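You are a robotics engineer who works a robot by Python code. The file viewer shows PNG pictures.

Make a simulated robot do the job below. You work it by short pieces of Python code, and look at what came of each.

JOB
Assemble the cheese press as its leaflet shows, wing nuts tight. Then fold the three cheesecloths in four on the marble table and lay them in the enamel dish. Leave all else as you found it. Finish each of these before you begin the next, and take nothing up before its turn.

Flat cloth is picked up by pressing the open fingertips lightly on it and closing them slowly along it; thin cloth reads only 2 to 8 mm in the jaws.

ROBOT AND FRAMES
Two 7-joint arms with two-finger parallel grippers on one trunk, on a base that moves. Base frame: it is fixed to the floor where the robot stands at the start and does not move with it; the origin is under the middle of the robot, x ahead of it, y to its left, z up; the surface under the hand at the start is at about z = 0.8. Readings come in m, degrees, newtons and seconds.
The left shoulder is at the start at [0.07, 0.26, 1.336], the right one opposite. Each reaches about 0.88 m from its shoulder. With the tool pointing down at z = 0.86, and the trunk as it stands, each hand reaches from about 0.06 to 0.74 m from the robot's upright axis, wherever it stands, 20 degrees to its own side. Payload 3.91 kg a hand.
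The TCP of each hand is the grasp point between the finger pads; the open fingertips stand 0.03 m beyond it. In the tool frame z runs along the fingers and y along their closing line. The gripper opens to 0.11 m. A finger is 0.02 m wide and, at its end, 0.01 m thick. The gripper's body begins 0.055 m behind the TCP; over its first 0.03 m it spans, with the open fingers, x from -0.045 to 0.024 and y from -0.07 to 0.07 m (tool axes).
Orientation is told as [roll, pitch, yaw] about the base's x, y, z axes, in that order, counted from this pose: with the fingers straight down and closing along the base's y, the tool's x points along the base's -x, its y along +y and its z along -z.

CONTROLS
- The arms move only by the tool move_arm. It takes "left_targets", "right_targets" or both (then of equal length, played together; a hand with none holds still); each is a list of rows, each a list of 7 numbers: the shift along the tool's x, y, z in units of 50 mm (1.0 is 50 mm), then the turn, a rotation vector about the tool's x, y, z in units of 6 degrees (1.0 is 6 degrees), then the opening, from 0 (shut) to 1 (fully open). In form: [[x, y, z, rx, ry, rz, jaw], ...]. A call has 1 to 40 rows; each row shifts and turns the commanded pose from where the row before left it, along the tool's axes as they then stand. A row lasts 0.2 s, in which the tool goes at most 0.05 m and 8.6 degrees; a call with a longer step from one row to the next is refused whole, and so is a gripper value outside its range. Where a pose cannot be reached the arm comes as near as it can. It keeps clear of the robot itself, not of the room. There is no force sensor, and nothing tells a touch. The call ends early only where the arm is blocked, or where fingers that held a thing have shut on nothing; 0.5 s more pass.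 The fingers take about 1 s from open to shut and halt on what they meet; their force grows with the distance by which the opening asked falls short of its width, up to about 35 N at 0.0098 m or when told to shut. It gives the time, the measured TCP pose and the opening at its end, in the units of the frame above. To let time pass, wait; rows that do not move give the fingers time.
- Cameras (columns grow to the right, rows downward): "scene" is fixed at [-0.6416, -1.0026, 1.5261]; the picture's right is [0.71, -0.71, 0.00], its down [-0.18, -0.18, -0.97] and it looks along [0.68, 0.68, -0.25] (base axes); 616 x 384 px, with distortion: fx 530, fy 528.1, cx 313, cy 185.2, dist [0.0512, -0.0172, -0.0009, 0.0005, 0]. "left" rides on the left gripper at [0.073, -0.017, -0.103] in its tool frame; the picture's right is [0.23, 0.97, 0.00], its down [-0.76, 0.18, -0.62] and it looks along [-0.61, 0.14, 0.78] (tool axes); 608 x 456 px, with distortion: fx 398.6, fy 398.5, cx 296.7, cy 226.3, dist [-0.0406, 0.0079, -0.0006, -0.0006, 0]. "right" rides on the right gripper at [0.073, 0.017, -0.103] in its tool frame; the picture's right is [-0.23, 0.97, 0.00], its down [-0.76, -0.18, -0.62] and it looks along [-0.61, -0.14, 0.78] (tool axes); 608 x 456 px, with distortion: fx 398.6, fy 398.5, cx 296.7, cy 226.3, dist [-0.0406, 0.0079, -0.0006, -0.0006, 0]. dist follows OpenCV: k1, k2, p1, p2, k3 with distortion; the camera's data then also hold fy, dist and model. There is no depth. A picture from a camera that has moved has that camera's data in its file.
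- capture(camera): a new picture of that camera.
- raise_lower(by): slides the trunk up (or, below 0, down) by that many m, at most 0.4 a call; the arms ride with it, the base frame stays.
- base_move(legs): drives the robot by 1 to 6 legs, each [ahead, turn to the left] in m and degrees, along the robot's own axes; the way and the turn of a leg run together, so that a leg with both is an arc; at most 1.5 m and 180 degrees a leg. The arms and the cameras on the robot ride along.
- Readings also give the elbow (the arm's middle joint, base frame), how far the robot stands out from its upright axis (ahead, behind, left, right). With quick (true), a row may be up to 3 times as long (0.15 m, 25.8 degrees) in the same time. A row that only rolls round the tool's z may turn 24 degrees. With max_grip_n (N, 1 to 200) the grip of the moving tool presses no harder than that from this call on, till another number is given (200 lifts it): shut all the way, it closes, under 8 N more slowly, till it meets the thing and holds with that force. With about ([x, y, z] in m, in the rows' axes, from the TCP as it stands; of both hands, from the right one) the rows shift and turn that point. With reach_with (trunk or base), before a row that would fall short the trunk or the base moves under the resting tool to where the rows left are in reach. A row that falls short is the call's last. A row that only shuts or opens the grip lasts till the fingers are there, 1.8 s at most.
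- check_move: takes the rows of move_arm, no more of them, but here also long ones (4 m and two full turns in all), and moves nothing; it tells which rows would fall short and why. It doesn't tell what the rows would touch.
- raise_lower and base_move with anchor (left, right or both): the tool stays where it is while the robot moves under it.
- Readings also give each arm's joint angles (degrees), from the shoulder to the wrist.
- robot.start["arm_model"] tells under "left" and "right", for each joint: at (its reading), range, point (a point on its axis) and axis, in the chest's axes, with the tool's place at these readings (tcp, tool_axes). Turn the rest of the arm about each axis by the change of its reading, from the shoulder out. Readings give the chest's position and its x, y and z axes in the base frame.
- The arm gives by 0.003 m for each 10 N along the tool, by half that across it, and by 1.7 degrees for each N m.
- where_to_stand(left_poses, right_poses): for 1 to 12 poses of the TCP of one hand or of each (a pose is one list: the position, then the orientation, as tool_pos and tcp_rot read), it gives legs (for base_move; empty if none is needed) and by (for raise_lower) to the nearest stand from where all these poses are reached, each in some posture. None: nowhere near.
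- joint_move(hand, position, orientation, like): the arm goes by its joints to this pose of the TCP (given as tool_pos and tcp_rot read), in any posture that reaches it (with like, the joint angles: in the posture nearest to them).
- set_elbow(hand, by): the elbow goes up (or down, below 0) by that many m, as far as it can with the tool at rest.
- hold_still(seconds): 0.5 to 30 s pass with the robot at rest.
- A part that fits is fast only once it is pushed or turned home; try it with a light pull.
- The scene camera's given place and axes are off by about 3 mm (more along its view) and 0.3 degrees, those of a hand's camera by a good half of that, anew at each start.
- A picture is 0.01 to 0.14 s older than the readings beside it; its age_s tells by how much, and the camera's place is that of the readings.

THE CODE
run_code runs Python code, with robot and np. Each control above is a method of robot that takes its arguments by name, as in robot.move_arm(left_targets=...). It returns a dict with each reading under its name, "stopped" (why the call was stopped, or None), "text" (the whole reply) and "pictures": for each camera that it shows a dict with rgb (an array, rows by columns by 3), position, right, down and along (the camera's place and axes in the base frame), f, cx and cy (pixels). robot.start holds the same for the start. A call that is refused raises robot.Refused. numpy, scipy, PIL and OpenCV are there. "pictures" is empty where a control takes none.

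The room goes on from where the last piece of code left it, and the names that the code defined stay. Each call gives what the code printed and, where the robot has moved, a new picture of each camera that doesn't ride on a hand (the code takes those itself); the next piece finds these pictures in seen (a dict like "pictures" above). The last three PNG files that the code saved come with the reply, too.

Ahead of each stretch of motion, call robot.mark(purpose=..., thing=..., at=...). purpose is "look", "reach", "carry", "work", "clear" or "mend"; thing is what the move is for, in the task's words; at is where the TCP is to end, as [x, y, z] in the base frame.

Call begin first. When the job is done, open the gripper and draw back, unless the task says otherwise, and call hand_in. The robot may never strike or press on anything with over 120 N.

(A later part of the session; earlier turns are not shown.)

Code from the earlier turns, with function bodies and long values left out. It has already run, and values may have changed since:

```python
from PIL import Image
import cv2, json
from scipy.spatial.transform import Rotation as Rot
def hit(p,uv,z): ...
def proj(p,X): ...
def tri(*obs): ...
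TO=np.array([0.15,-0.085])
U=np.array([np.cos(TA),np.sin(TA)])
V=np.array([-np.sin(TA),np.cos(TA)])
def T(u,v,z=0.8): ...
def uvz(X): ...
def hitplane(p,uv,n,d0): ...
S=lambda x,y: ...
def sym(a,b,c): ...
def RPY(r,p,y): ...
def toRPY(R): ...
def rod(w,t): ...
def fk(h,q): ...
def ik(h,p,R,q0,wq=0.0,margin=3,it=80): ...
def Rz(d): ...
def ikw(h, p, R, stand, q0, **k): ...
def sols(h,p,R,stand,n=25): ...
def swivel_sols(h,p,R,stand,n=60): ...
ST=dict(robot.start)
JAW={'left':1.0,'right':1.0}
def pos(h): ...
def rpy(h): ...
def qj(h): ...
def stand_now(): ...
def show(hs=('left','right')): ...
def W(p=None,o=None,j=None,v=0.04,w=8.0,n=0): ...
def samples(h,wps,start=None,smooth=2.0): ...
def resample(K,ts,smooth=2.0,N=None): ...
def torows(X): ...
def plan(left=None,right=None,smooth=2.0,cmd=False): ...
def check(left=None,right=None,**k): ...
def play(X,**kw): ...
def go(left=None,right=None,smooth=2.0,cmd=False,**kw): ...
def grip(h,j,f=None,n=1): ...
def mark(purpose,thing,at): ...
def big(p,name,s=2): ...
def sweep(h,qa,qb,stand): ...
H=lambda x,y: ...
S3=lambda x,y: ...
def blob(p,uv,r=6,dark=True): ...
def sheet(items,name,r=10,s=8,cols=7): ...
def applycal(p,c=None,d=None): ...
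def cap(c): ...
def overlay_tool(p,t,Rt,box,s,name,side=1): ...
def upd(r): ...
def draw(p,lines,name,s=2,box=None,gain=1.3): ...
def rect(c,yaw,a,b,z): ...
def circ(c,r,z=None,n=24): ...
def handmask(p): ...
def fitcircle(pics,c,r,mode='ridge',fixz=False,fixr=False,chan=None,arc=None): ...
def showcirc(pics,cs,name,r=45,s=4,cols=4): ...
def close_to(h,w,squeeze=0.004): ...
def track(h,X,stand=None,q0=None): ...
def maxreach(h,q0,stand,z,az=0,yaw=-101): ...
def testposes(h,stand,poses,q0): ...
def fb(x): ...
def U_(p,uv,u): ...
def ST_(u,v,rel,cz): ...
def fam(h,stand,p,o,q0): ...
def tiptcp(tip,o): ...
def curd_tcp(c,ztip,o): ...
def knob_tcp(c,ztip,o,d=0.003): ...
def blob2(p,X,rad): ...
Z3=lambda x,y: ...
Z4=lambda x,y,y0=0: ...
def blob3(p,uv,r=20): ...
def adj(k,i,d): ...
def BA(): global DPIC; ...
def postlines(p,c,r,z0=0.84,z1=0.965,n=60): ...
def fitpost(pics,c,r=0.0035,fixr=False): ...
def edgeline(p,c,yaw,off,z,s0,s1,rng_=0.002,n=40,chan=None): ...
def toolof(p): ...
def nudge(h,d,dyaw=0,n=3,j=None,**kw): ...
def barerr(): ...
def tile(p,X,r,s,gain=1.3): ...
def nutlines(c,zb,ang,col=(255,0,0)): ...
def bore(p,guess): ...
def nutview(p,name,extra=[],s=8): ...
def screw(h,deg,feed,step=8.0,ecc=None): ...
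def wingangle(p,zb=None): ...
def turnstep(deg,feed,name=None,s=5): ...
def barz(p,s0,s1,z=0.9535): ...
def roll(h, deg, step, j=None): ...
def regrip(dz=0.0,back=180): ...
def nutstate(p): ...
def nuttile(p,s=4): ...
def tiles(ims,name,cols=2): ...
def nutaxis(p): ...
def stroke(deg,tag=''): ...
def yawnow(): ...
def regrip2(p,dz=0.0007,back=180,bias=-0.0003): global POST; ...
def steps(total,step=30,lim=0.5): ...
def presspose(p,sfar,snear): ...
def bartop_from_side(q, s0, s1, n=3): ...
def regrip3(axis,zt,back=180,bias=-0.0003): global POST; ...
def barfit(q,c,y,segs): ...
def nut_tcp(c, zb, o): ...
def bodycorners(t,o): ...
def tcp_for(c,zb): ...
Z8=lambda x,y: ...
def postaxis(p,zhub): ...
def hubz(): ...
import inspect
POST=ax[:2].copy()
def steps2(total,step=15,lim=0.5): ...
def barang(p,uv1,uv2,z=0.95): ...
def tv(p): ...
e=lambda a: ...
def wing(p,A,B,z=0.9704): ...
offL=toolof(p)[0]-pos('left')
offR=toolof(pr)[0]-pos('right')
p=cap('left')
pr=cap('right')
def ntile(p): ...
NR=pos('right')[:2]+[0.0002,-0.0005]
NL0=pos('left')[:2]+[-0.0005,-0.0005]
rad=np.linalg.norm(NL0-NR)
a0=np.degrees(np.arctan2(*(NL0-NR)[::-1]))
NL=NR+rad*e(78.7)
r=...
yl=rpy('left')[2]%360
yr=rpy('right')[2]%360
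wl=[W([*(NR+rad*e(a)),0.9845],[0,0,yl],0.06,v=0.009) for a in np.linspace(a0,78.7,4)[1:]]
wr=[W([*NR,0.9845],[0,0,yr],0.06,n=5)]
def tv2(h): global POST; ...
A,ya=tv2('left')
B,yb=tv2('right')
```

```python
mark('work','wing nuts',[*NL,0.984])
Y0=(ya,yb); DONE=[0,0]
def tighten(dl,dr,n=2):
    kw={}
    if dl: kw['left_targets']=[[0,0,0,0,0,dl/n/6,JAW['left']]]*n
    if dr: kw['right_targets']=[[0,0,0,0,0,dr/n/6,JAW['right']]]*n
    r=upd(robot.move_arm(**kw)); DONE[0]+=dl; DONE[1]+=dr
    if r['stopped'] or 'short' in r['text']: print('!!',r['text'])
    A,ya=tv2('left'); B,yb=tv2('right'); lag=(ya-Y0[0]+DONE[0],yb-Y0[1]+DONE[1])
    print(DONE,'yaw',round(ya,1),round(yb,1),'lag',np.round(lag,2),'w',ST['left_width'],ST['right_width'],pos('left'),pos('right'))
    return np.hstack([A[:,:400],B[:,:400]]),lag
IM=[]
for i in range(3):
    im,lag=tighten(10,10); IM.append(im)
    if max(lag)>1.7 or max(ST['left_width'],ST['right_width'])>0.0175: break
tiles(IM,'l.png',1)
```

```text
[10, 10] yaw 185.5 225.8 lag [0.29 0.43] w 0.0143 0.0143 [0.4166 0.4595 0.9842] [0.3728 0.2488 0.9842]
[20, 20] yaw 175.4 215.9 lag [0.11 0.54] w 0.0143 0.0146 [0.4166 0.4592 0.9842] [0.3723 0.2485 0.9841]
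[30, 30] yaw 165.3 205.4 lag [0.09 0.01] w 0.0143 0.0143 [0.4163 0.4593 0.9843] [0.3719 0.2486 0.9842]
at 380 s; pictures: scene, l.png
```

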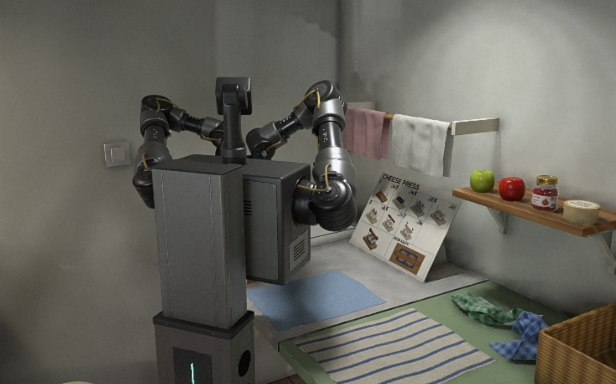

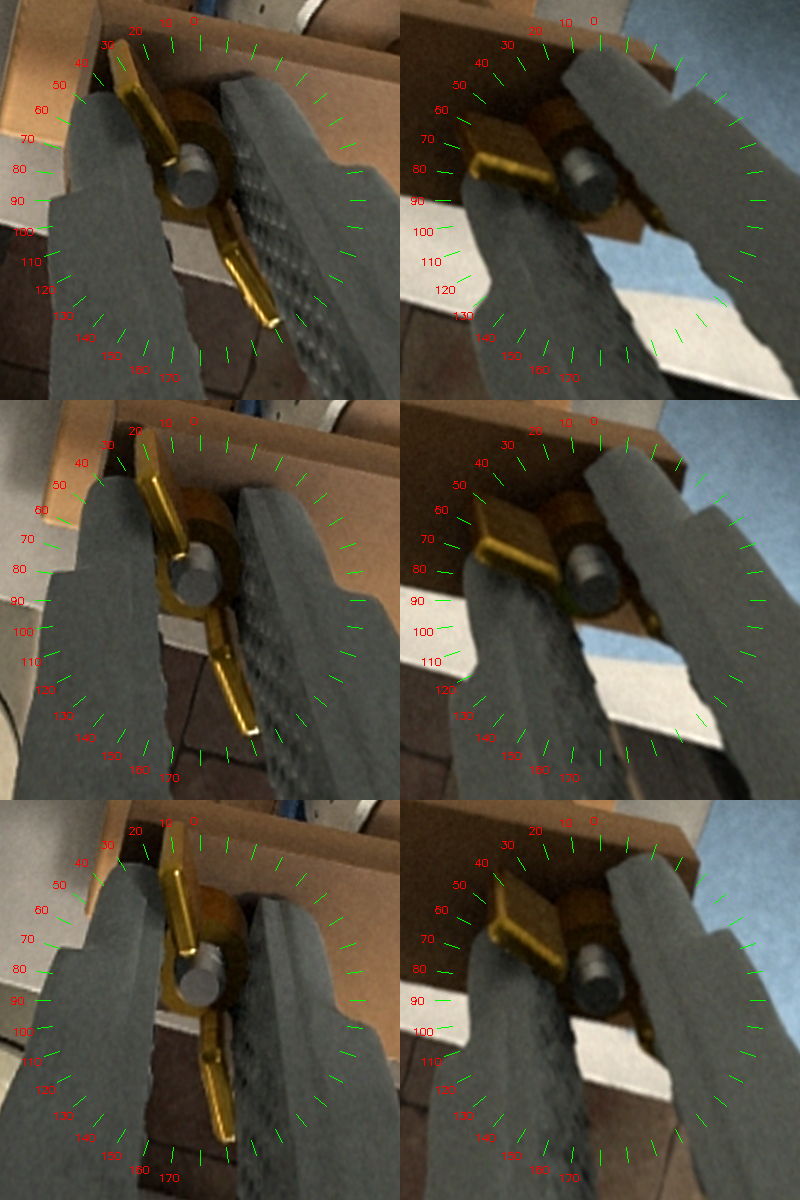

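```python
IM=[]
for i in range(6):
    im,lag=tighten(20,20,3); IM.append(cv2.resize(im,None,fx=0.75,fy=0.75))
    if max(lag)>1.3 or max(ST['left_width'],ST['right_width'])>0.0165: break
tiles(IM,'l.png',2); show()
```

```text
[50, 50] yaw 146.0 186.5 lag [0.76 1.09] w 0.0143 0.0146 [0.417  0.4593 0.9844] [0.3721 0.2484 0.9844]
[70, 70] yaw 127.8 166.3 lag [2.54 0.9 ] w 0.0177 0.015 [0.4178 0.4592 0.9843] [0.3699 0.2489 0.9841]
t 382.3 stopped None base [0.1049, 0.0485, 23.4] chest z 1.1538
  left [0.4178 0.4592 0.9843] [ -0.5   0.1 127.9] w 0.0177 q [ 123.4   35.5 -119.   122.9  -68.4   17.4  -81.6] elbow uvz [-0.09  0.69  1.32]
  right [0.3699 0.2489 0.9841] [ -0.2  -0.2 166.4] w 0.015 q [ 126.4  -14.3 -104.5  114.   -53.3   22.5   78.2] elbow uvz [0.29 0.23 1.36]
at 382 s; pictures: scene, l.png
```

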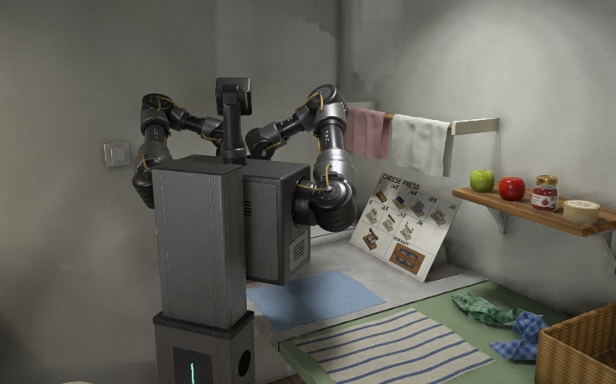

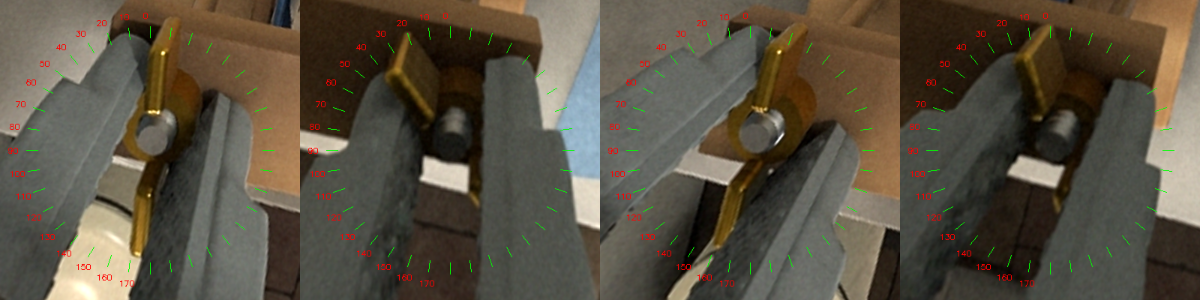

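```python
IM=[]
for i in range(6):
    im,lag=tighten(-4 if i==0 else 0,14,2); IM.append(cv2.resize(im,None,fx=0.75,fy=0.75))
    if lag[1]>2.0 or ST['right_width']>0.0168: break
tiles(IM,'l.png',2); show()
```

```text
[66, 84] yaw 130.5 151.8 lag [1.21 0.42] w 0.0167 0.0139 [0.4175 0.4591 0.9843] [0.3706 0.2485 0.9841]
[66, 98] yaw 130.6 138.7 lag [1.34 1.3 ] w 0.0167 0.015 [0.4175 0.4591 0.9844] [0.3706 0.2485 0.9841]
[66, 112] yaw 130.6 124.9 lag [1.33 1.48] w 0.0167 0.015 [0.418  0.459  0.9844] [0.3705 0.2485 0.9842]
[66, 126] yaw 130.7 110.5 lag [1.43 1.08] w 0.0163 0.0143 [0.4179 0.459  0.9844] [0.3704 0.2486 0.9842]
[66, 140] yaw 130.7 96.3 lag [1.44 0.92] w 0.0163 0.015 [0.418  0.4592 0.9844] [0.3705 0.2487 0.9841]
[66, 154] yaw 130.7 82.7 lag [1.43 1.35] w 0.0163 0.0153 [0.4178 0.459  0.9844] [0.3702 0.2484 0.9841]
t 387.0 stopped None base [0.1049, 0.0485, 23.4] chest z 1.1551
  left [0.4178 0.459  0.9844] [ -0.7   0.2 130.7] w 0.0163 q [ 123.2   35.6 -118.9  123.1  -68.5   17.   -78.7] elbow uvz [-0.09  0.69  1.32]
  right [0.3702 0.2484 0.9841] [ 0.5 -0.3 82.8] w 0.0153 q [121.  -13.2 -99.6 113.5 -61.5  20.8 160.2] elbow uvz [0.31 0.24 1.34]
at 387 s; pictures: scene, l.png
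```

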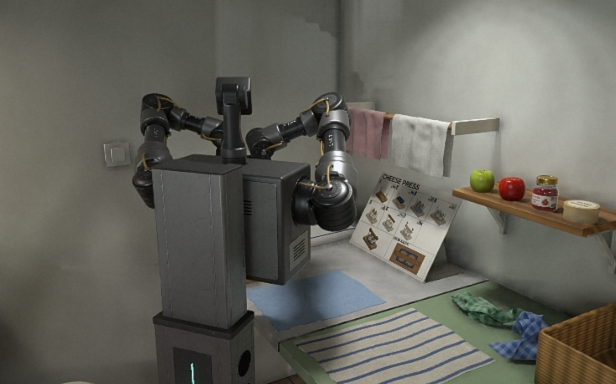

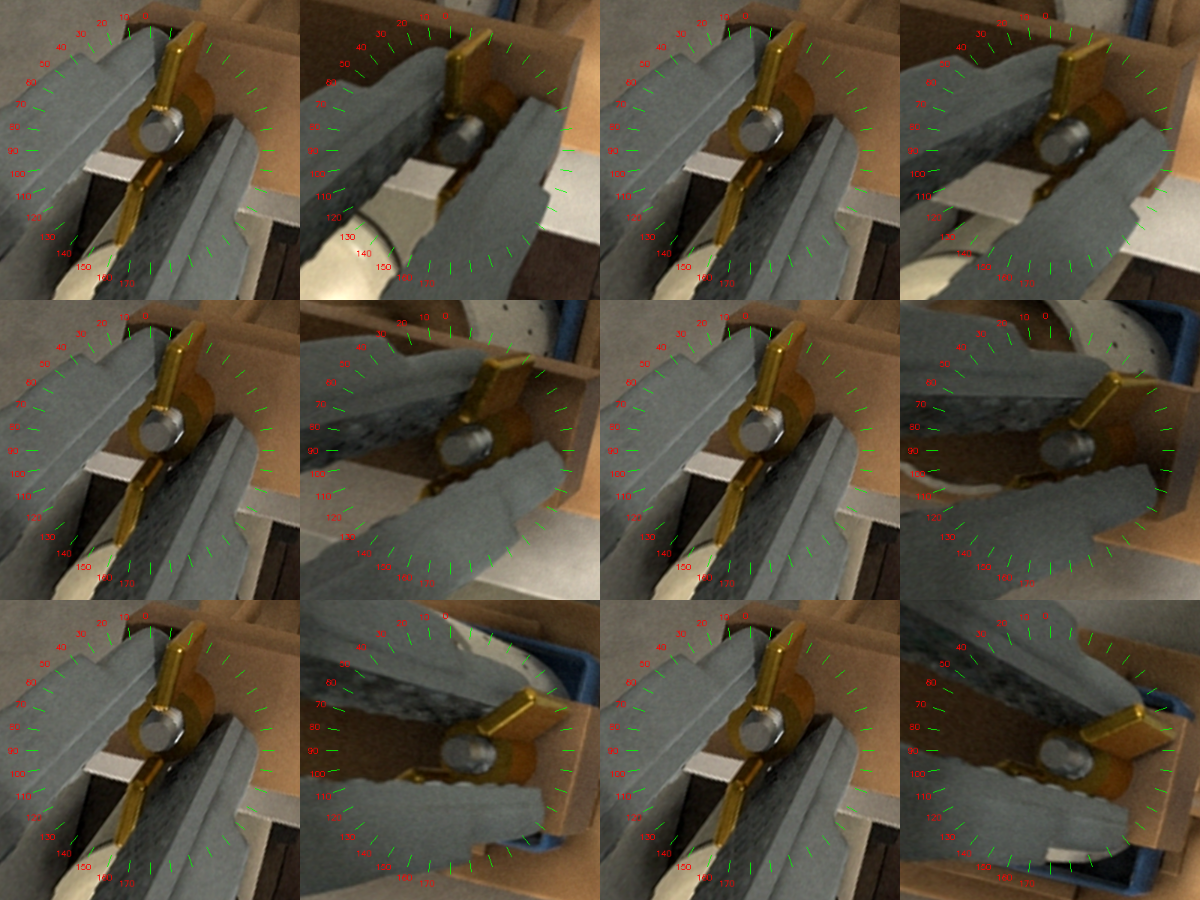

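```python
mark('work','right wing nut',[*pos('right')[:2],0.984])
jl=JAW['left']
R=[[0,0,0,0,0,-4/6,0.2],[0,0,0,0,0,0,0.50],[0,0,0,0,0,-6/6,0.50]]+[[0,0,0,0,0,-22/6,0.50]]*7+[[0,0,0,0,0,-16/6,0.50],[0,0,0,0,0,-6/6,0.40]]
L=[[0,0,0,0,0,-3/6,jl]]+[[0,0,0,0,0,0,jl]]*(len(R)-1)
r=upd(robot.move_arm(left_targets=L,right_targets=R)); JAW['right']=0.40; DONE[0]-=3; print(r['stopped'],r['text'][:200]); show()
pr=cap('right'); p=cap('left'); tiles([ntile(p),ntile(pr)],'l.png'); big(pr,'r.png')
```

```text
None t: 390.3
left_tool_pos: [0.4178, 0.4588, 0.9849]
left_tcp_rot: [-0.5, 0.1, 133.4]
left_width: 0.0153
left_joint angles: [123.2, 35.7, -118.6, 123.1, -68.8, 17.3, -76.0]
left_elbow: [0.24, 0.608, 1.319
t 390.3 stopped None base [0.105, 0.0485, 23.4] chest z 1.1547
  left [0.4178 0.4588 0.9849] [ -0.5   0.1 133.4] w 0.0153 q [ 123.2   35.7 -118.6  123.1  -68.8   17.3  -76. ] elbow uvz [-0.09  0.69  1.32]
  right [0.3734 0.2484 0.984 ] [  0.1   0.1 -92.9] w 0.0442 q [ 133.4  -16.3 -111.9  114.5  -41.5   24.3  -20.3] elbow uvz [0.26 0.23 1.39]
at 390 s; pictures: scene, l.png, r.png
```

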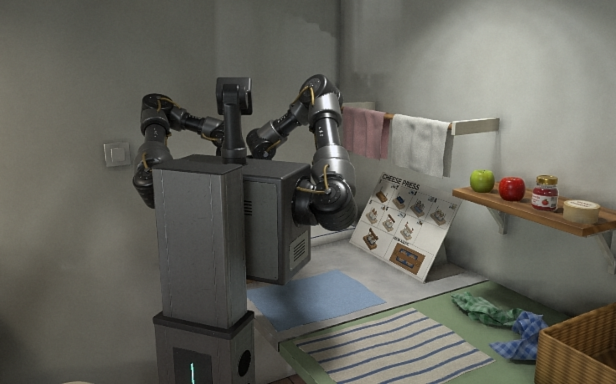

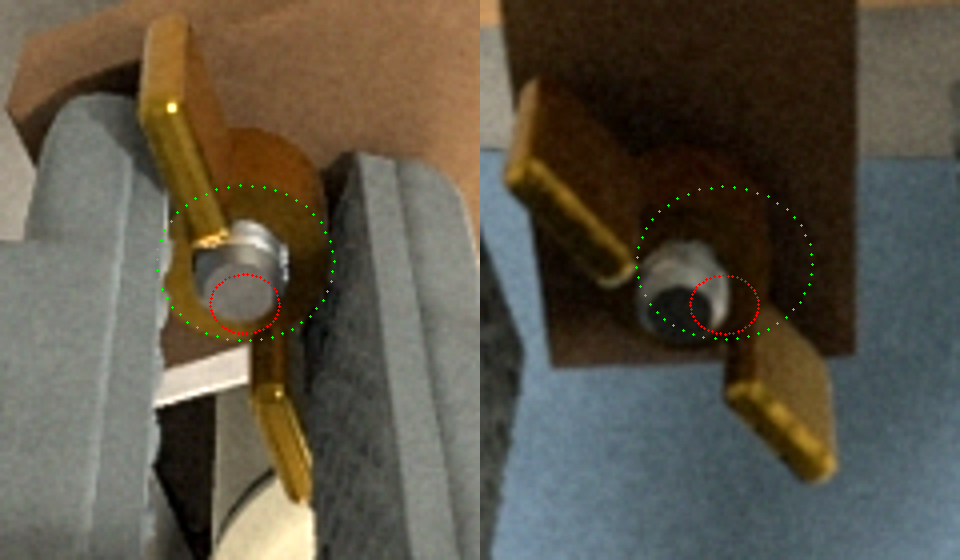

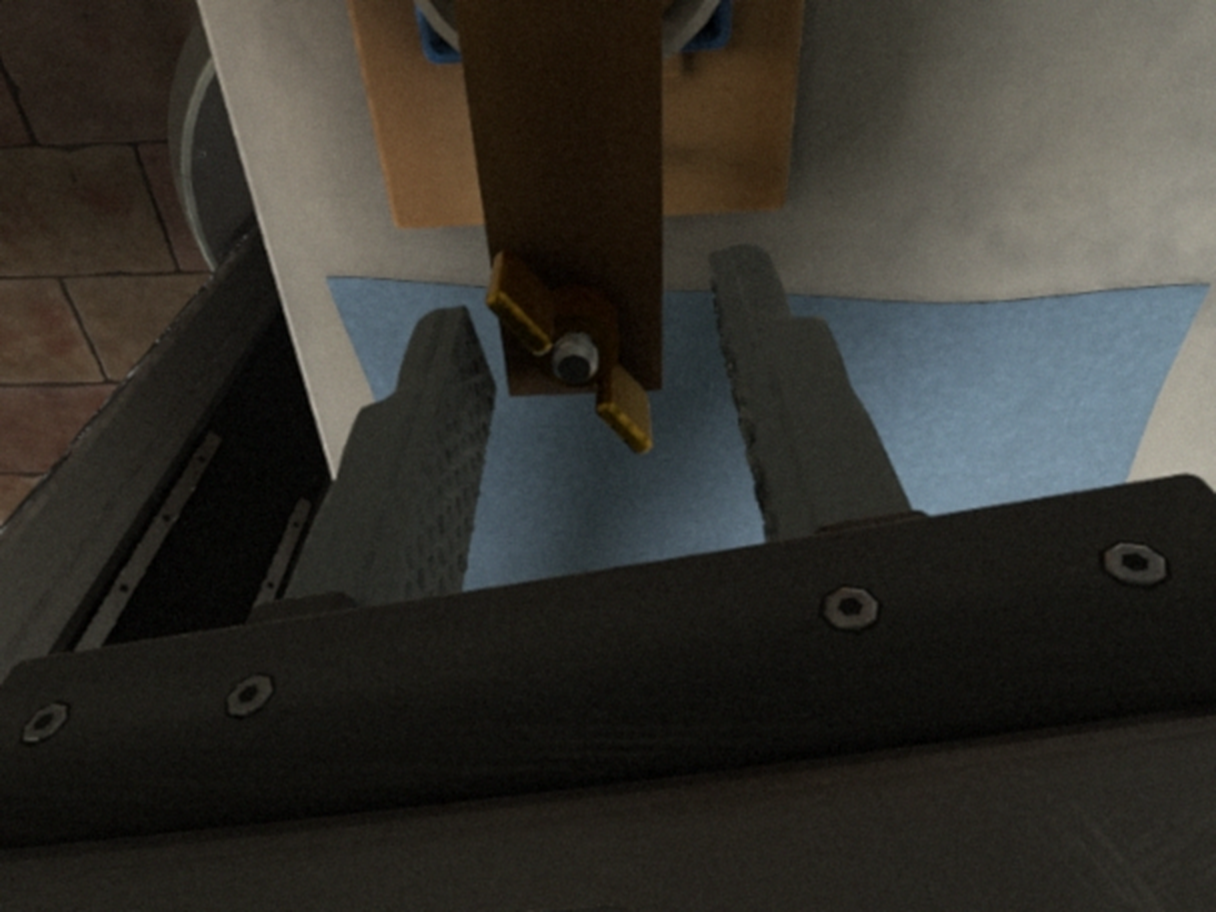

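```python
t,Rt=toolof(pr); c1=hit(pr,H(574,368),0.9685); w_=wing(pr,(492,300),(646,447),0.9698); print(c1,w_,t)
c=(c1[:2]+w_[0][:2])/2; d=np.r_[c-t[:2],0.9840-t[2]]; dl=Rt.T@d/0.05; print(d)
r=upd(robot.move_arm(right_targets=[[*map(float,dl),0,0,0,0.28],[0,0,0,0,0,0,0.17],[0,0,0,0,0,0,0.06]])); JAW['right']=0.06; print(r['stopped'],ST['right_width'])
A,ya=tv2('left'); B,yb=tv2('right'); Y0=(Y0[0],yb); DONE[1]=0
IM=[np.hstack([A[:,:400],B[:,:400]])]
for i in range(7):
    im,lag=tighten(0,14,2); IM.append(im)
    if lag[1]>2.0 or ST['right_width']>0.0168: break
tiles([cv2.resize(im,None,fx=0.75,fy=0.75) for im in IM],'l.png',2); show()
```

```text
[0.36909476 0.24920274 0.9685    ] (array([0.36876066, 0.24792584, 0.9698    ]), np.float64(114.74500901262724), np.float64(0.04033749768235567)) [0.37299495 0.24890643 0.98398946]
[-0.00406724 -0.00034214  0.00001054]
None 0.0143
[63, 14] yaw 133.2 254.9 lag [0.93 1.7 ] w 0.015 0.0153 [0.4173 0.4581 0.9845] [0.3666 0.2481 0.984 ]
[63, 28] yaw 133.0 242.3 lag [0.77 3.11] w 0.015 0.0214 [0.418  0.4585 0.9846] [0.364  0.2479 0.9842]
t 393.5 stopped None base [0.1049, 0.0485, 23.4] chest z 1.1547
  left [0.418  0.4585 0.9846] [ -0.8   0.4 133. ] w 0.015 q [ 123.1   35.7 -118.6  123.1  -68.6   16.9  -76.3] elbow uvz [-0.09  0.69  1.32]
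  right [0.364  0.2479 0.9842] [  -0.4   -0.1 -117.6] w 0.0214 q [ 131.7  -16.  -109.3  114.8  -44.2   23.9    4.9] elbow uvz [0.27 0.23 1.38]
at 394 s; pictures: scene, l.png
```

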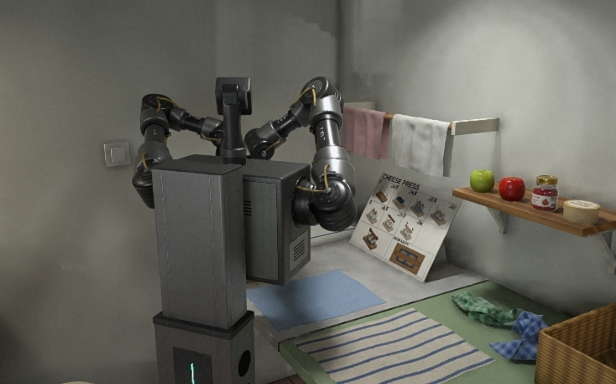

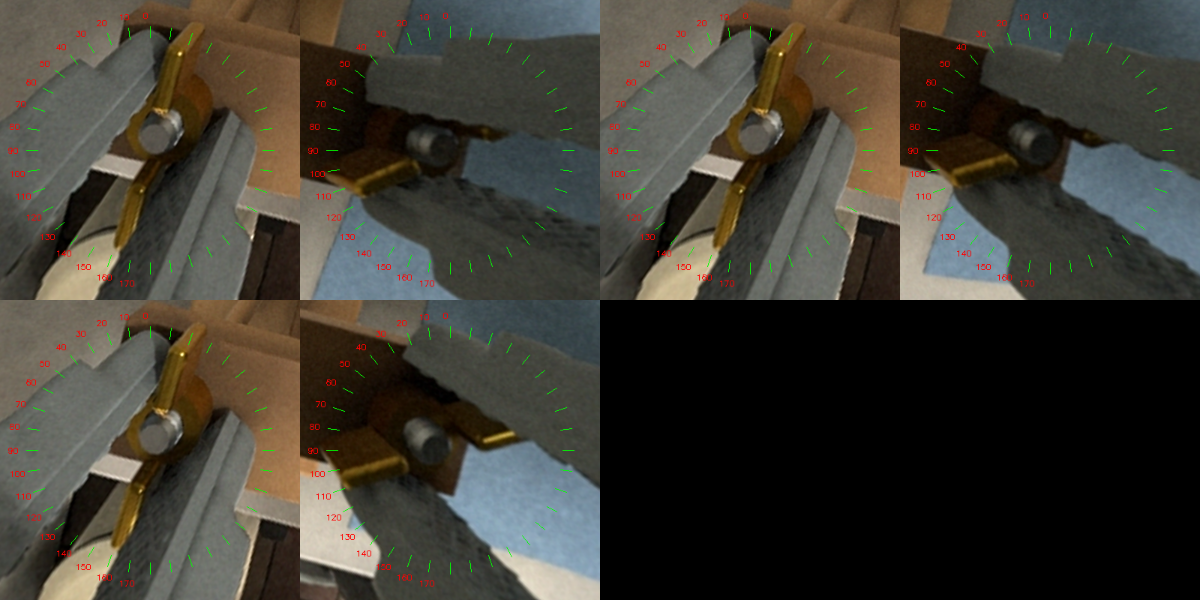

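```python
mark('work','left wing nut',[*pos('left')[:2],0.984])
im,lag=tighten(14,-12,2); tiles([np.hstack([A[:,:400],B[:,:400]]),im],'l.png',1)
```

```text
[77, 16] yaw 121.2 252.9 lag [2.99 1.65] w 0.0207 0.0156 [0.4169 0.4591 0.9847] [0.3638 0.2492 0.9845]
at 394 s; pictures: scene, l.png
```

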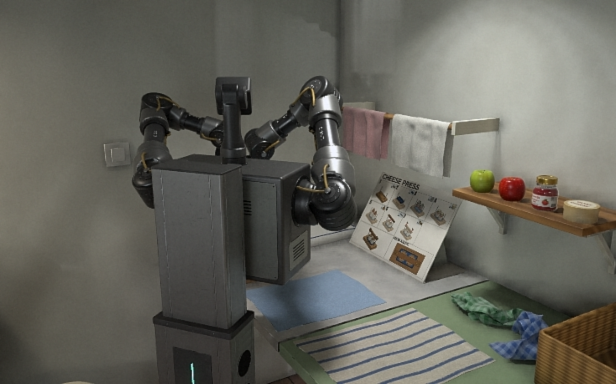

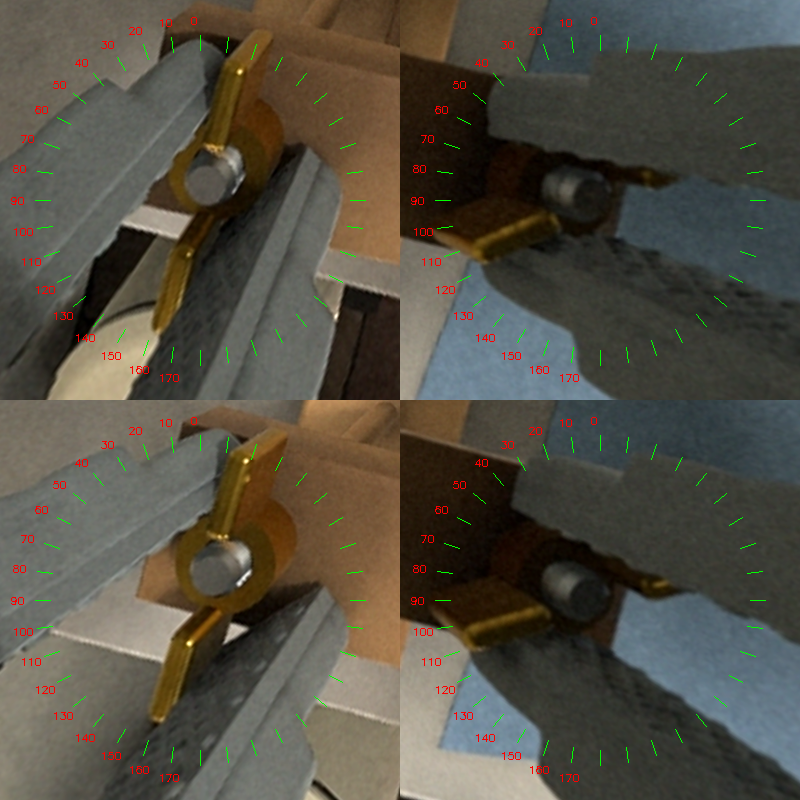

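```python
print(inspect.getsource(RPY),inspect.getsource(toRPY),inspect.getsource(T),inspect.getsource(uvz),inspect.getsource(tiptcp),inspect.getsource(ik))
def ORI(yaw,tu=0,tv=0):
    # yaw relative to table; finger direction leans toward +u by tu, toward +v by tv (deg)
    Q=Rz(-15); Rr=Rot.from_rotvec(np.radians([tv,-tu,0])).as_matrix()
    return Q@Rr@Q.T@RPY(0,0,yaw-15)
print(ORI(270,30)[:,2],ORI(90,0,30)[:,2])
def evalpath(h,st,poses,q0):
    q=np.array(q0,float); out=[]
    for tip,R in poses:
        tcp=T(*tip)-0.03*R[:,2]
        q,e_,pts=ikw(h,tcp,R,st,q,margin=3,it=150); out.append(f"   {'ok ' if e_<1e-3 else round(e_,3)} {q.round(0).astype(int).tolist()} el {uvz(pts[3]).round(2)}")
    return '\n'.join(out)
for su,cz in ((-0.27,1.15),(-0.2,1.15),(-0.2,1.22)):
    st=ST_(su,0.175,0,cz); print(su,cz)
    for h,v,yw in (('left',0.30,270),('right',0.05,90)):
        poses=[((0.045,v,0.8),ORI(yw)),((0.2,v,0.92),ORI(yw,-15)),((0.34,v,0.81),ORI(yw,-30)),((0.34,v,0.81),ORI(yw,-45))]
        print(h); print(evalpath(h,st,poses,[122,35,-118,123,-68,17,110]))
```

```text
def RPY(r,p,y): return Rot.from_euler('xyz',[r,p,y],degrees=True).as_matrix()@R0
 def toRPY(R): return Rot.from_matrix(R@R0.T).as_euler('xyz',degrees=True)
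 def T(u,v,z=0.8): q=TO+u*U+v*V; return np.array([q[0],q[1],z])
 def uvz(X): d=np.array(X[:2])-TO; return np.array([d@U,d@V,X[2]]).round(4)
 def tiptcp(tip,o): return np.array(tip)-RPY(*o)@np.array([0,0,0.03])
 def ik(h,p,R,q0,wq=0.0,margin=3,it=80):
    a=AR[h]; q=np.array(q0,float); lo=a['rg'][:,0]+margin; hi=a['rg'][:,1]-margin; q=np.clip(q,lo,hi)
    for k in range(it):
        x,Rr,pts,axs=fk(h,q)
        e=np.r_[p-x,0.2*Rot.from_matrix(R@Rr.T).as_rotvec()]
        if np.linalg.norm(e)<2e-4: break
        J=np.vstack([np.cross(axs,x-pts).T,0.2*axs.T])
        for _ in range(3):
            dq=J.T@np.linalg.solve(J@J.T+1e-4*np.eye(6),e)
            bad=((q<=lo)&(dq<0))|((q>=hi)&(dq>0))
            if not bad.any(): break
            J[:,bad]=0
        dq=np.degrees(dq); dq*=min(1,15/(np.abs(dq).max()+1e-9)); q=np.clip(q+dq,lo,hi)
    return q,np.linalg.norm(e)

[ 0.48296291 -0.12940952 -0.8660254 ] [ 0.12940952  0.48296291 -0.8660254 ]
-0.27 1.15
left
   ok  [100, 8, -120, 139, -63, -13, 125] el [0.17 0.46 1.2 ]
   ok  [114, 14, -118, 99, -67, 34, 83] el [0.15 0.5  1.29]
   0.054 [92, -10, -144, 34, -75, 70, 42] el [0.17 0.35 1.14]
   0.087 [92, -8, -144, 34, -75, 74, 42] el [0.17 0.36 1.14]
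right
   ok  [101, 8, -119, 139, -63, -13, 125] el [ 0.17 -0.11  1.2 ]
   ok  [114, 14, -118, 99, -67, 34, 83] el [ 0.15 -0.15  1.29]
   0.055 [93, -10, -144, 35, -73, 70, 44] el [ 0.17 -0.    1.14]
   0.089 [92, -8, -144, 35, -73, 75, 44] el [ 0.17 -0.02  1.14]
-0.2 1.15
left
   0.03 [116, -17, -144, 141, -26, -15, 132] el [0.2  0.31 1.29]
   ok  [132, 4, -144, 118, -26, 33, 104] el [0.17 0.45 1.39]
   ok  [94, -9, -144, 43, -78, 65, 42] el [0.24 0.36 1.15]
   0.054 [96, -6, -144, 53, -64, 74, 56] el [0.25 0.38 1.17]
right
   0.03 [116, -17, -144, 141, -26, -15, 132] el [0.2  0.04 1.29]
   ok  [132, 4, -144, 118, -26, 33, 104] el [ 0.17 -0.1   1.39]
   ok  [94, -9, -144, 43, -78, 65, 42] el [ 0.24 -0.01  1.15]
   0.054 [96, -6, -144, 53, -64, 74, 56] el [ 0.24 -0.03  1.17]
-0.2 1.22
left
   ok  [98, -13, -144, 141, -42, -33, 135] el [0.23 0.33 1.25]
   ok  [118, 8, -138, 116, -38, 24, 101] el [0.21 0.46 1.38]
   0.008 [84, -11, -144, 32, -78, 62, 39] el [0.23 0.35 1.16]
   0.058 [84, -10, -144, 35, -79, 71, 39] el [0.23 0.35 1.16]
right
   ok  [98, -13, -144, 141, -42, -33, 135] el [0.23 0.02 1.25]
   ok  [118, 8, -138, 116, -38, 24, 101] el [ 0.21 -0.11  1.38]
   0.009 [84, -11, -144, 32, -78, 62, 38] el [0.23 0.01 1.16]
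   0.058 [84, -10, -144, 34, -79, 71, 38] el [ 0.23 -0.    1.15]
at 394 s; pictures: none, as the robot has not moved
```

```python
def RB(x,y,z,st=None):
    st=st or stand_now(); q=np.array(st[:2])+Rz(st[2])[:2,:2]@[x,y]; return np.array([q[0],q[1],z])
pl0=pos('left'); pr0=pos('right'); yl=rpy('left')[2]%360; yr=rpy('right')[2]%360
hd=stand_now()[2]
tl=RB(0.33,0.125,1.07); tr=RB(0.33,-0.125,1.07)
mark('clear','wing nuts',tl)
wl=[W(pl0,[0,0,yl+13],0.30,n=2),W(pl0+[0,0,0.05],[0,0,yl+18],0.32,v=0.022),W((pl0+tl)/2+[0.01,0.02,0.035],[0,0,(yl+18+270+hd)/2],0.36),W(tl,[0,0,270+hd],0.36)]
wr=[W(pr0+[0.002,0,0],[0,0,yr+5],0.30,n=2),W(pr0+[0,0,0.05],[0,0,yr],0.32,v=0.022),W((pr0+tr)/2+[0.01,-0.03,0.035],[0,0,(yr+90+hd)/2],0.36),W(tr,[0,0,90+hd],0.36)]
if check(left=wl,right=wr):
    go(left=wl,right=wr); show()
p=cap('left'); pr=cap('right'); big(p,'l.png'); big(pr,'r.png')
```

```text
26 rows: every row is in reach
t 400.1 stopped None base [0.1049, 0.0485, 23.4] chest z 1.1537
  left [0.3452 0.2967 1.07  ] [ -0.5   0.6 -69.9] w 0.0405 q [134.9  21.  -99.2 140.4 -60.7  32.4 120.9] elbow uvz [-0.05  0.61  1.41]
  right [0.4529 0.0613 1.0708] [ -0.6   0.1 111.5] w 0.0394 q [ 142.6   18.6 -109.9  139.4  -50.5   30.5  124.8] elbow uvz [0.38 0.03 1.44]
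at 400 s; pictures: scene, l.png, r.png
```

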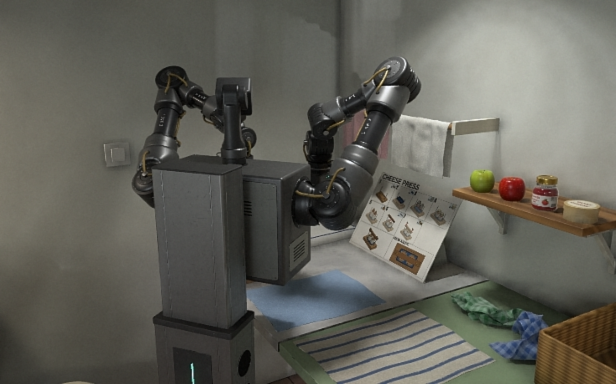

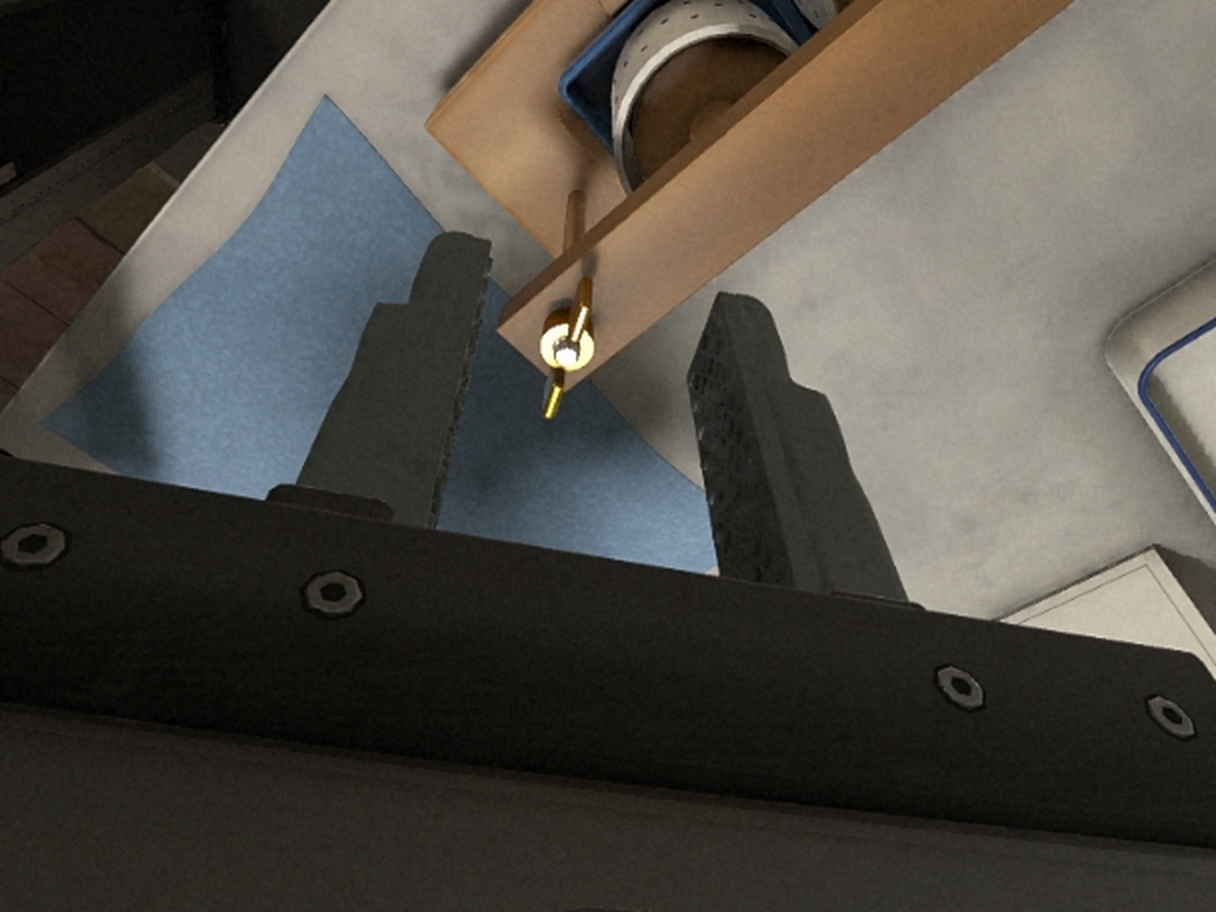

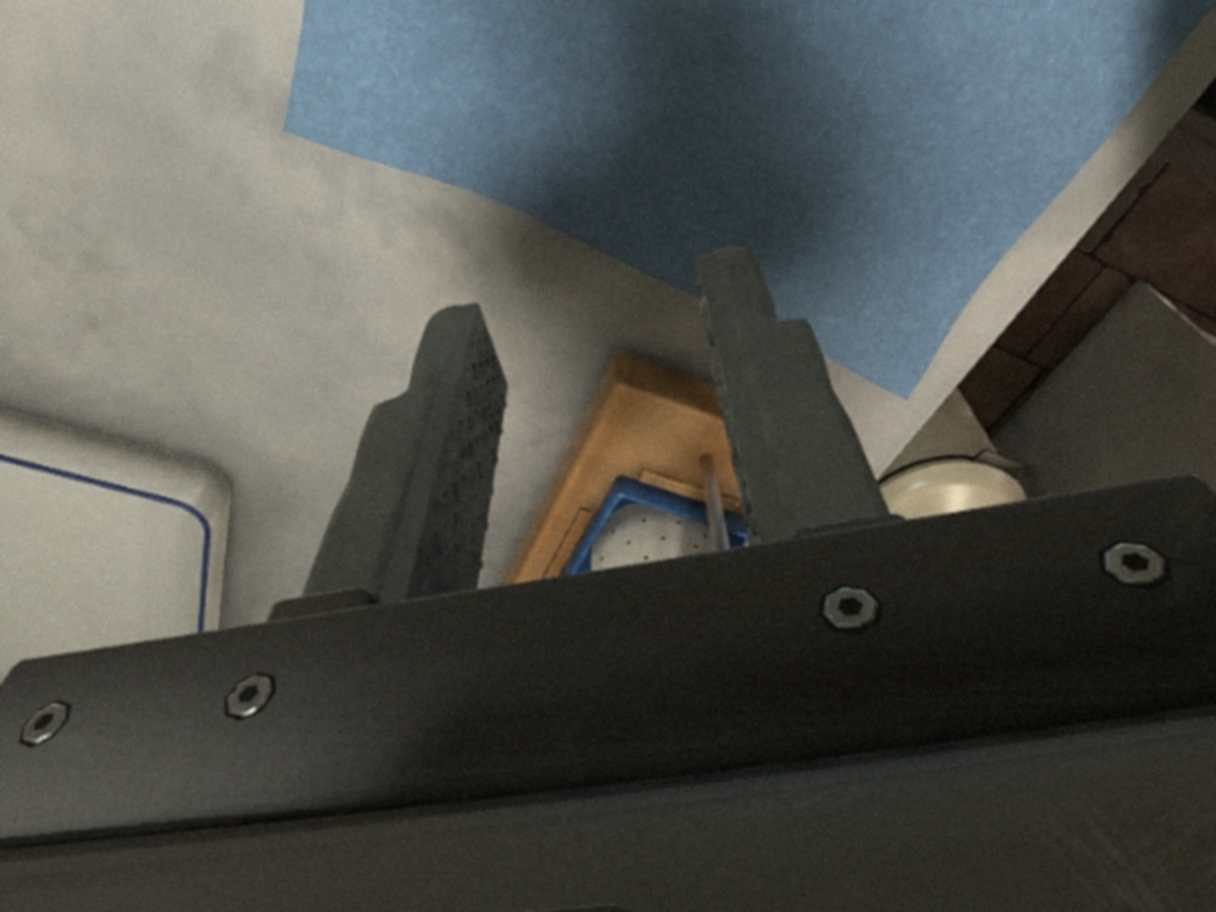

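```python
from scipy.optimize import least_squares
def base_uv():
    b=ST['robot x, y, heading']; u=uvz([b[0],b[1],0]); return np.array([u[0],u[1],b[2]+15])
def simlegs(s,legs,n=10):
    s=np.array(s,float); out=[s.copy()]
    for d,a in legs:
        for i in range(n):
            h=np.radians(s[2]+a/n/2); s=s+[d/n*np.cos(h),d/n*np.sin(h),a/n]; out.append(s.copy())
    return np.array(out)
s0=base_uv(); goal=np.array([-0.275,0.18,0])
f=lambda x:(simlegs(s0,[[0,x[0]],[x[1],0],[0,x[2]]])[-1]-goal)*[1,1,0.01]
x=least_squares(f,[-55,-0.2,17]).x; legs=[[0,round(x[0],1)],[round(x[1],3),0],[0,round(x[2],1)]]; print(s0,legs)
mark('reach','blue cheesecloth',T(0.055,0.305,1.07))
r=upd(robot.base_move(legs=legs)); print(r['stopped'],base_uv()); show()
p=cap('left'); pr=cap('right'); s=cap('scene')
def ttop(p,z,ur,vr,res=0.001,grid=0.05,name=None,gain=1.2):
    us=np.arange(ur[1],ur[0],-res); vs=np.arange(vr[1],vr[0],-res); Vv,Uu=np.meshgrid(vs,us)
    P=np.c_[TO+Uu.reshape(-1,1)*U+Vv.reshape(-1,1)*V,np.full(Uu.size,z)]
    uv=proj(p,P).astype(np.float32); al=np.array(p['along']); dd=P-np.array(p['position']); bad=(dd@al)/np.linalg.norm(dd,axis=1)<0.6; uv[bad]=-99
    im=cv2.remap(p['rgb'],uv[:,0].reshape(Uu.shape),uv[:,1].reshape(Uu.shape),cv2.INTER_CUBIC); im=np.ascontiguousarray(np.clip(im*float(gain),0,255).astype(np.uint8))
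    if grid:
        ov=im.copy(); gu=np.arange(np.ceil(ur[0]/grid)*grid,ur[1],grid); gv=np.arange(np.ceil(vr[0]/grid)*grid,vr[1],grid)
        for u in gu: r=int(round((ur[1]-u)/res)); cv2.line(ov,(0,r),(im.shape[1],r),(255,255,0),1)
        for v in gv: c=int(round((vr[1]-v)/res)); cv2.line(ov,(c,0),(c,im.shape[0]),(255,255,0),1)
        im=cv2.addWeighted(im,0.75,ov,0.25,0)
        for u in gu: cv2.putText(im,'%.2f'%u,(2,int(round((ur[1]-u)/res))-2),0,0.4,(255,0,0),1)
        for v in gv: cv2.putText(im,'%.2f'%v,(int(round((vr[1]-v)/res))+2,12),0,0.4,(255,0,0),1)
    if name: Image.fromarray(im).save(name)
    return im
tiles([ttop(q,0.802,(-0.03,0.45),(-0.03,0.42),0.0008) for q in (p,pr)],'l.png'); big(s,'s.png')
```

```text
[-0.0781  0.1173 38.4   ] [[0, np.float64(-56.1)], [np.float64(-0.207), 0], [0, np.float64(17.7)]]
None [-0.2793  0.1752  0.2   ]
t 405.4 stopped None base [-0.0744, 0.1565, -14.8] chest z 1.1537
  left [0.273  0.2031 1.0697] [  -0.5    0.6 -108.1] w 0.0405 q [134.8  21.1 -99.1 140.5 -60.7  32.3 121.3] elbow uvz [0.05 0.55 1.41]
  right [ 0.2116 -0.0485  1.0705] [-0.5  0.1 73.3] w 0.0394 q [ 142.5   18.6 -109.9  139.5  -50.5   30.5  124.8] elbow uvz [ 0.03 -0.17  1.44]
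at 405 s; pictures: scene, l.png, s.png
```

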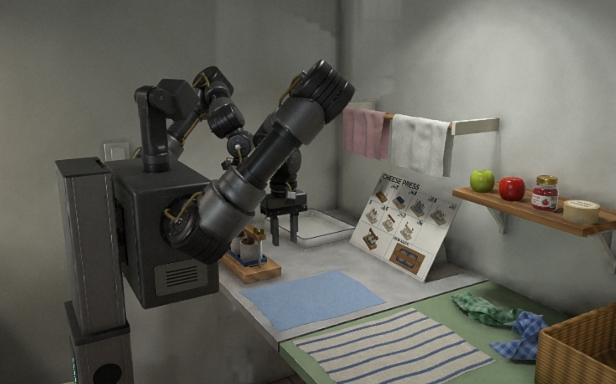

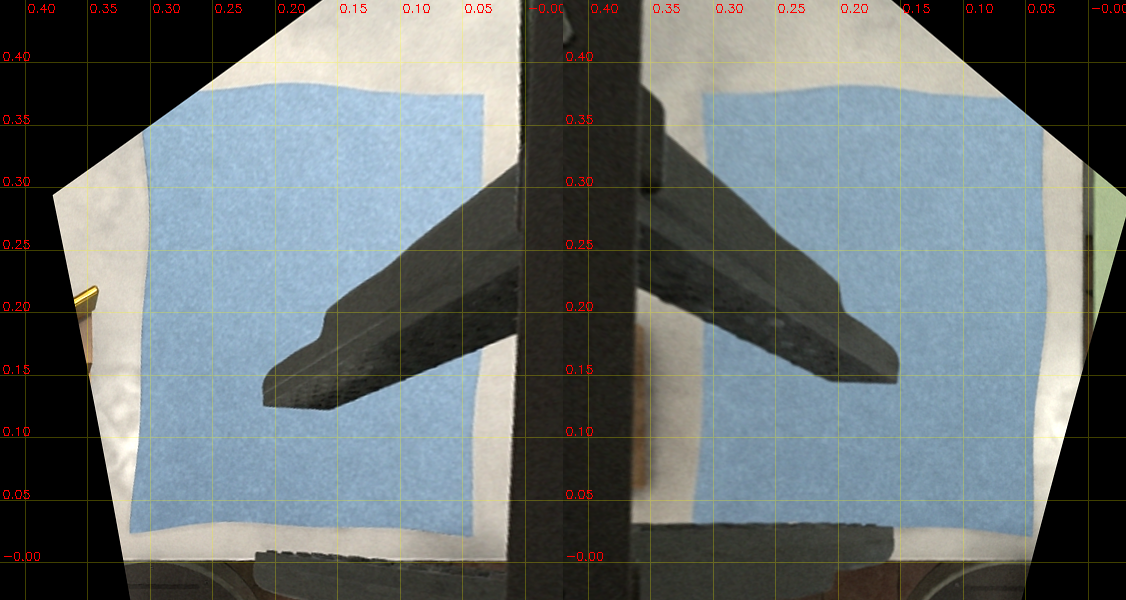

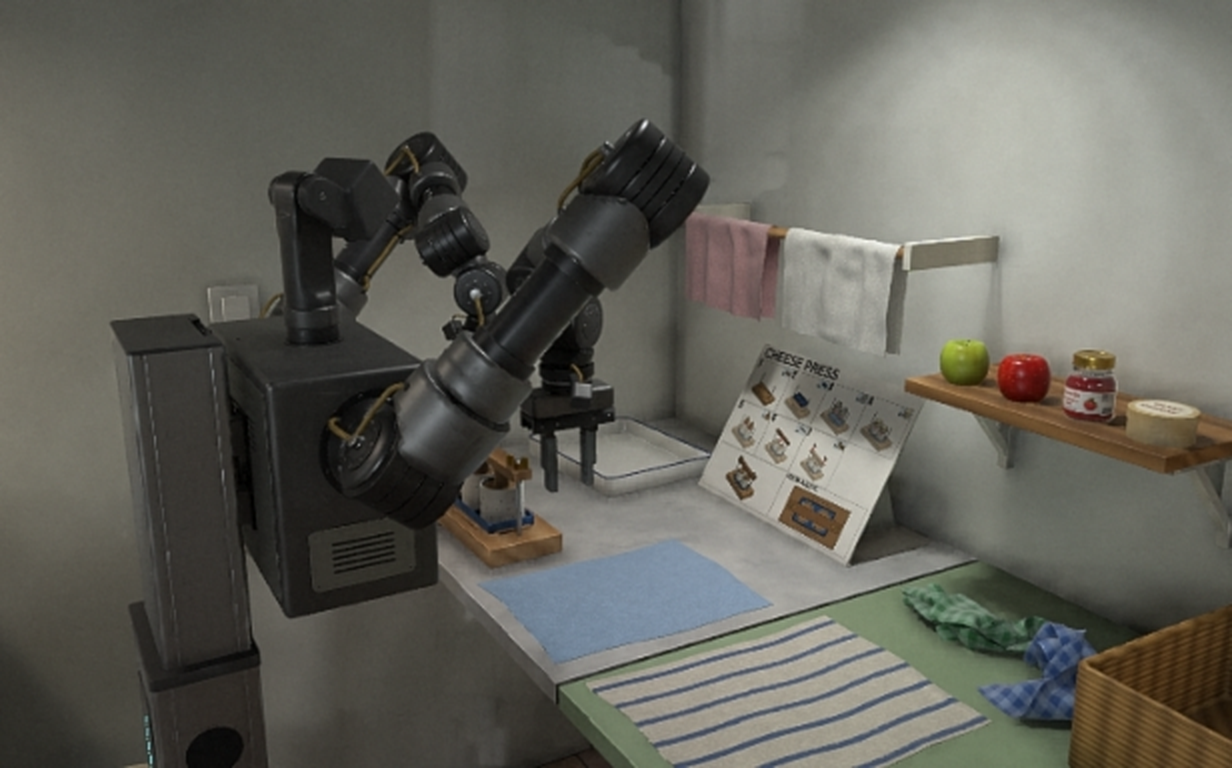

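```python
def OW(yaw,tu=0,tv=0):
    o=toRPY(ORI(yaw,tu,tv)); o[2]+=360*np.round((yaw-15-o[2])/360); return o
def TW(u,v,z,yaw,tu=0,tv=0,j=None,**k):
    o=OW(yaw,tu,tv); return W(tiptcp(T(u,v,z),o),o,j,**k)
def tip(h): return uvz(pos(h)+0.03*RPY(*rpy(h))[:,2])
def tips(): print('tips L',tip('left'),'R',tip('right'),'w',ST['left_width'],ST['right_width'])
mark('reach','blue cheesecloth',T(0.052,0.299,0.83))
wl=[TW(0.045,0.299,0.90,270,j=0.365),TW(0.052,0.299,0.82,270,j=0.365),TW(0.052,0.299,0.8005,270,j=0.365,v=0.008)]
wr=[TW(0.045,0.061,0.90,90,j=0.365),TW(0.049,0.061,0.82,90,j=0.365),TW(0.049,0.061,0.8005,90,j=0.365,v=0.008)]
if check(left=wl,right=wr):
    go(left=wl,right=wr); show(); tips()
p=cap('left'); pr=cap('right'); big(p,'l.png'); big(pr,'r.png')
```

```text
Traceback (most recent call last):
  File "code124", line 8, in <module>
    wl=[TW(0.045,0.299,0.90,270,j=0.365),TW(0.052,0.299,0.82,270,j=0.365),TW(0.052,0.299,0.8005,270,j=0.365,v=0.008)]
                                                                          ~~^^^^^^^^^^^^^^^^^^^^^^^^^^^^^^^^^^^^^^^^
TypeError: TW() got multiple values for argument 'v'
at 405 s; pictures: none, as the robot has not moved
```

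```python
def TW(u,vv,z,yaw,tu=0,tv=0,j=None,**k):
    o=OW(yaw,tu,tv); return W(tiptcp(T(u,vv,z),o),o,j,**k)
mark('reach','blue cheesecloth',T(0.052,0.299,0.83))
wl=[TW(0.045,0.299,0.90,270,j=0.365),TW(0.052,0.299,0.82,270,j=0.365),TW(0.052,0.299,0.8005,270,j=0.365,v=0.008)]
wr=[TW(0.045,0.061,0.90,90,j=0.365),TW(0.049,0.061,0.82,90,j=0.365),TW(0.049,0.061,0.8005,90,j=0.365,v=0.008)]
if check(left=wl,right=wr):
    go(left=wl,right=wr); show(); tips()
p=cap('left'); pr=cap('right'); big(p,'l.png'); big(pr,'r.png')
```

```text
10 rows: every row is in reach
t 407.8 stopped None base [-0.0744, 0.1565, -14.9] chest z 1.1548
  left [0.2773 0.1911 0.8321] [   0.    -0.2 -105.1] w 0.0405 q [ 103.8    6.9 -124.3  136.3  -56.7  -12.6  121.3] elbow uvz [0.16 0.46 1.23]
  right [ 0.2132 -0.0381  0.8319] [-0.1  0.1 74.9] w 0.0394 q [ 106.     4.3 -127.3  136.3  -52.9  -12.7  122.5] elbow uvz [ 0.16 -0.08  1.24]
tips L [0.0515 0.2995 0.8021] R [0.049  0.0616 0.8019] w 0.0405 0.0394
at 408 s; pictures: scene, l.png, r.png
```

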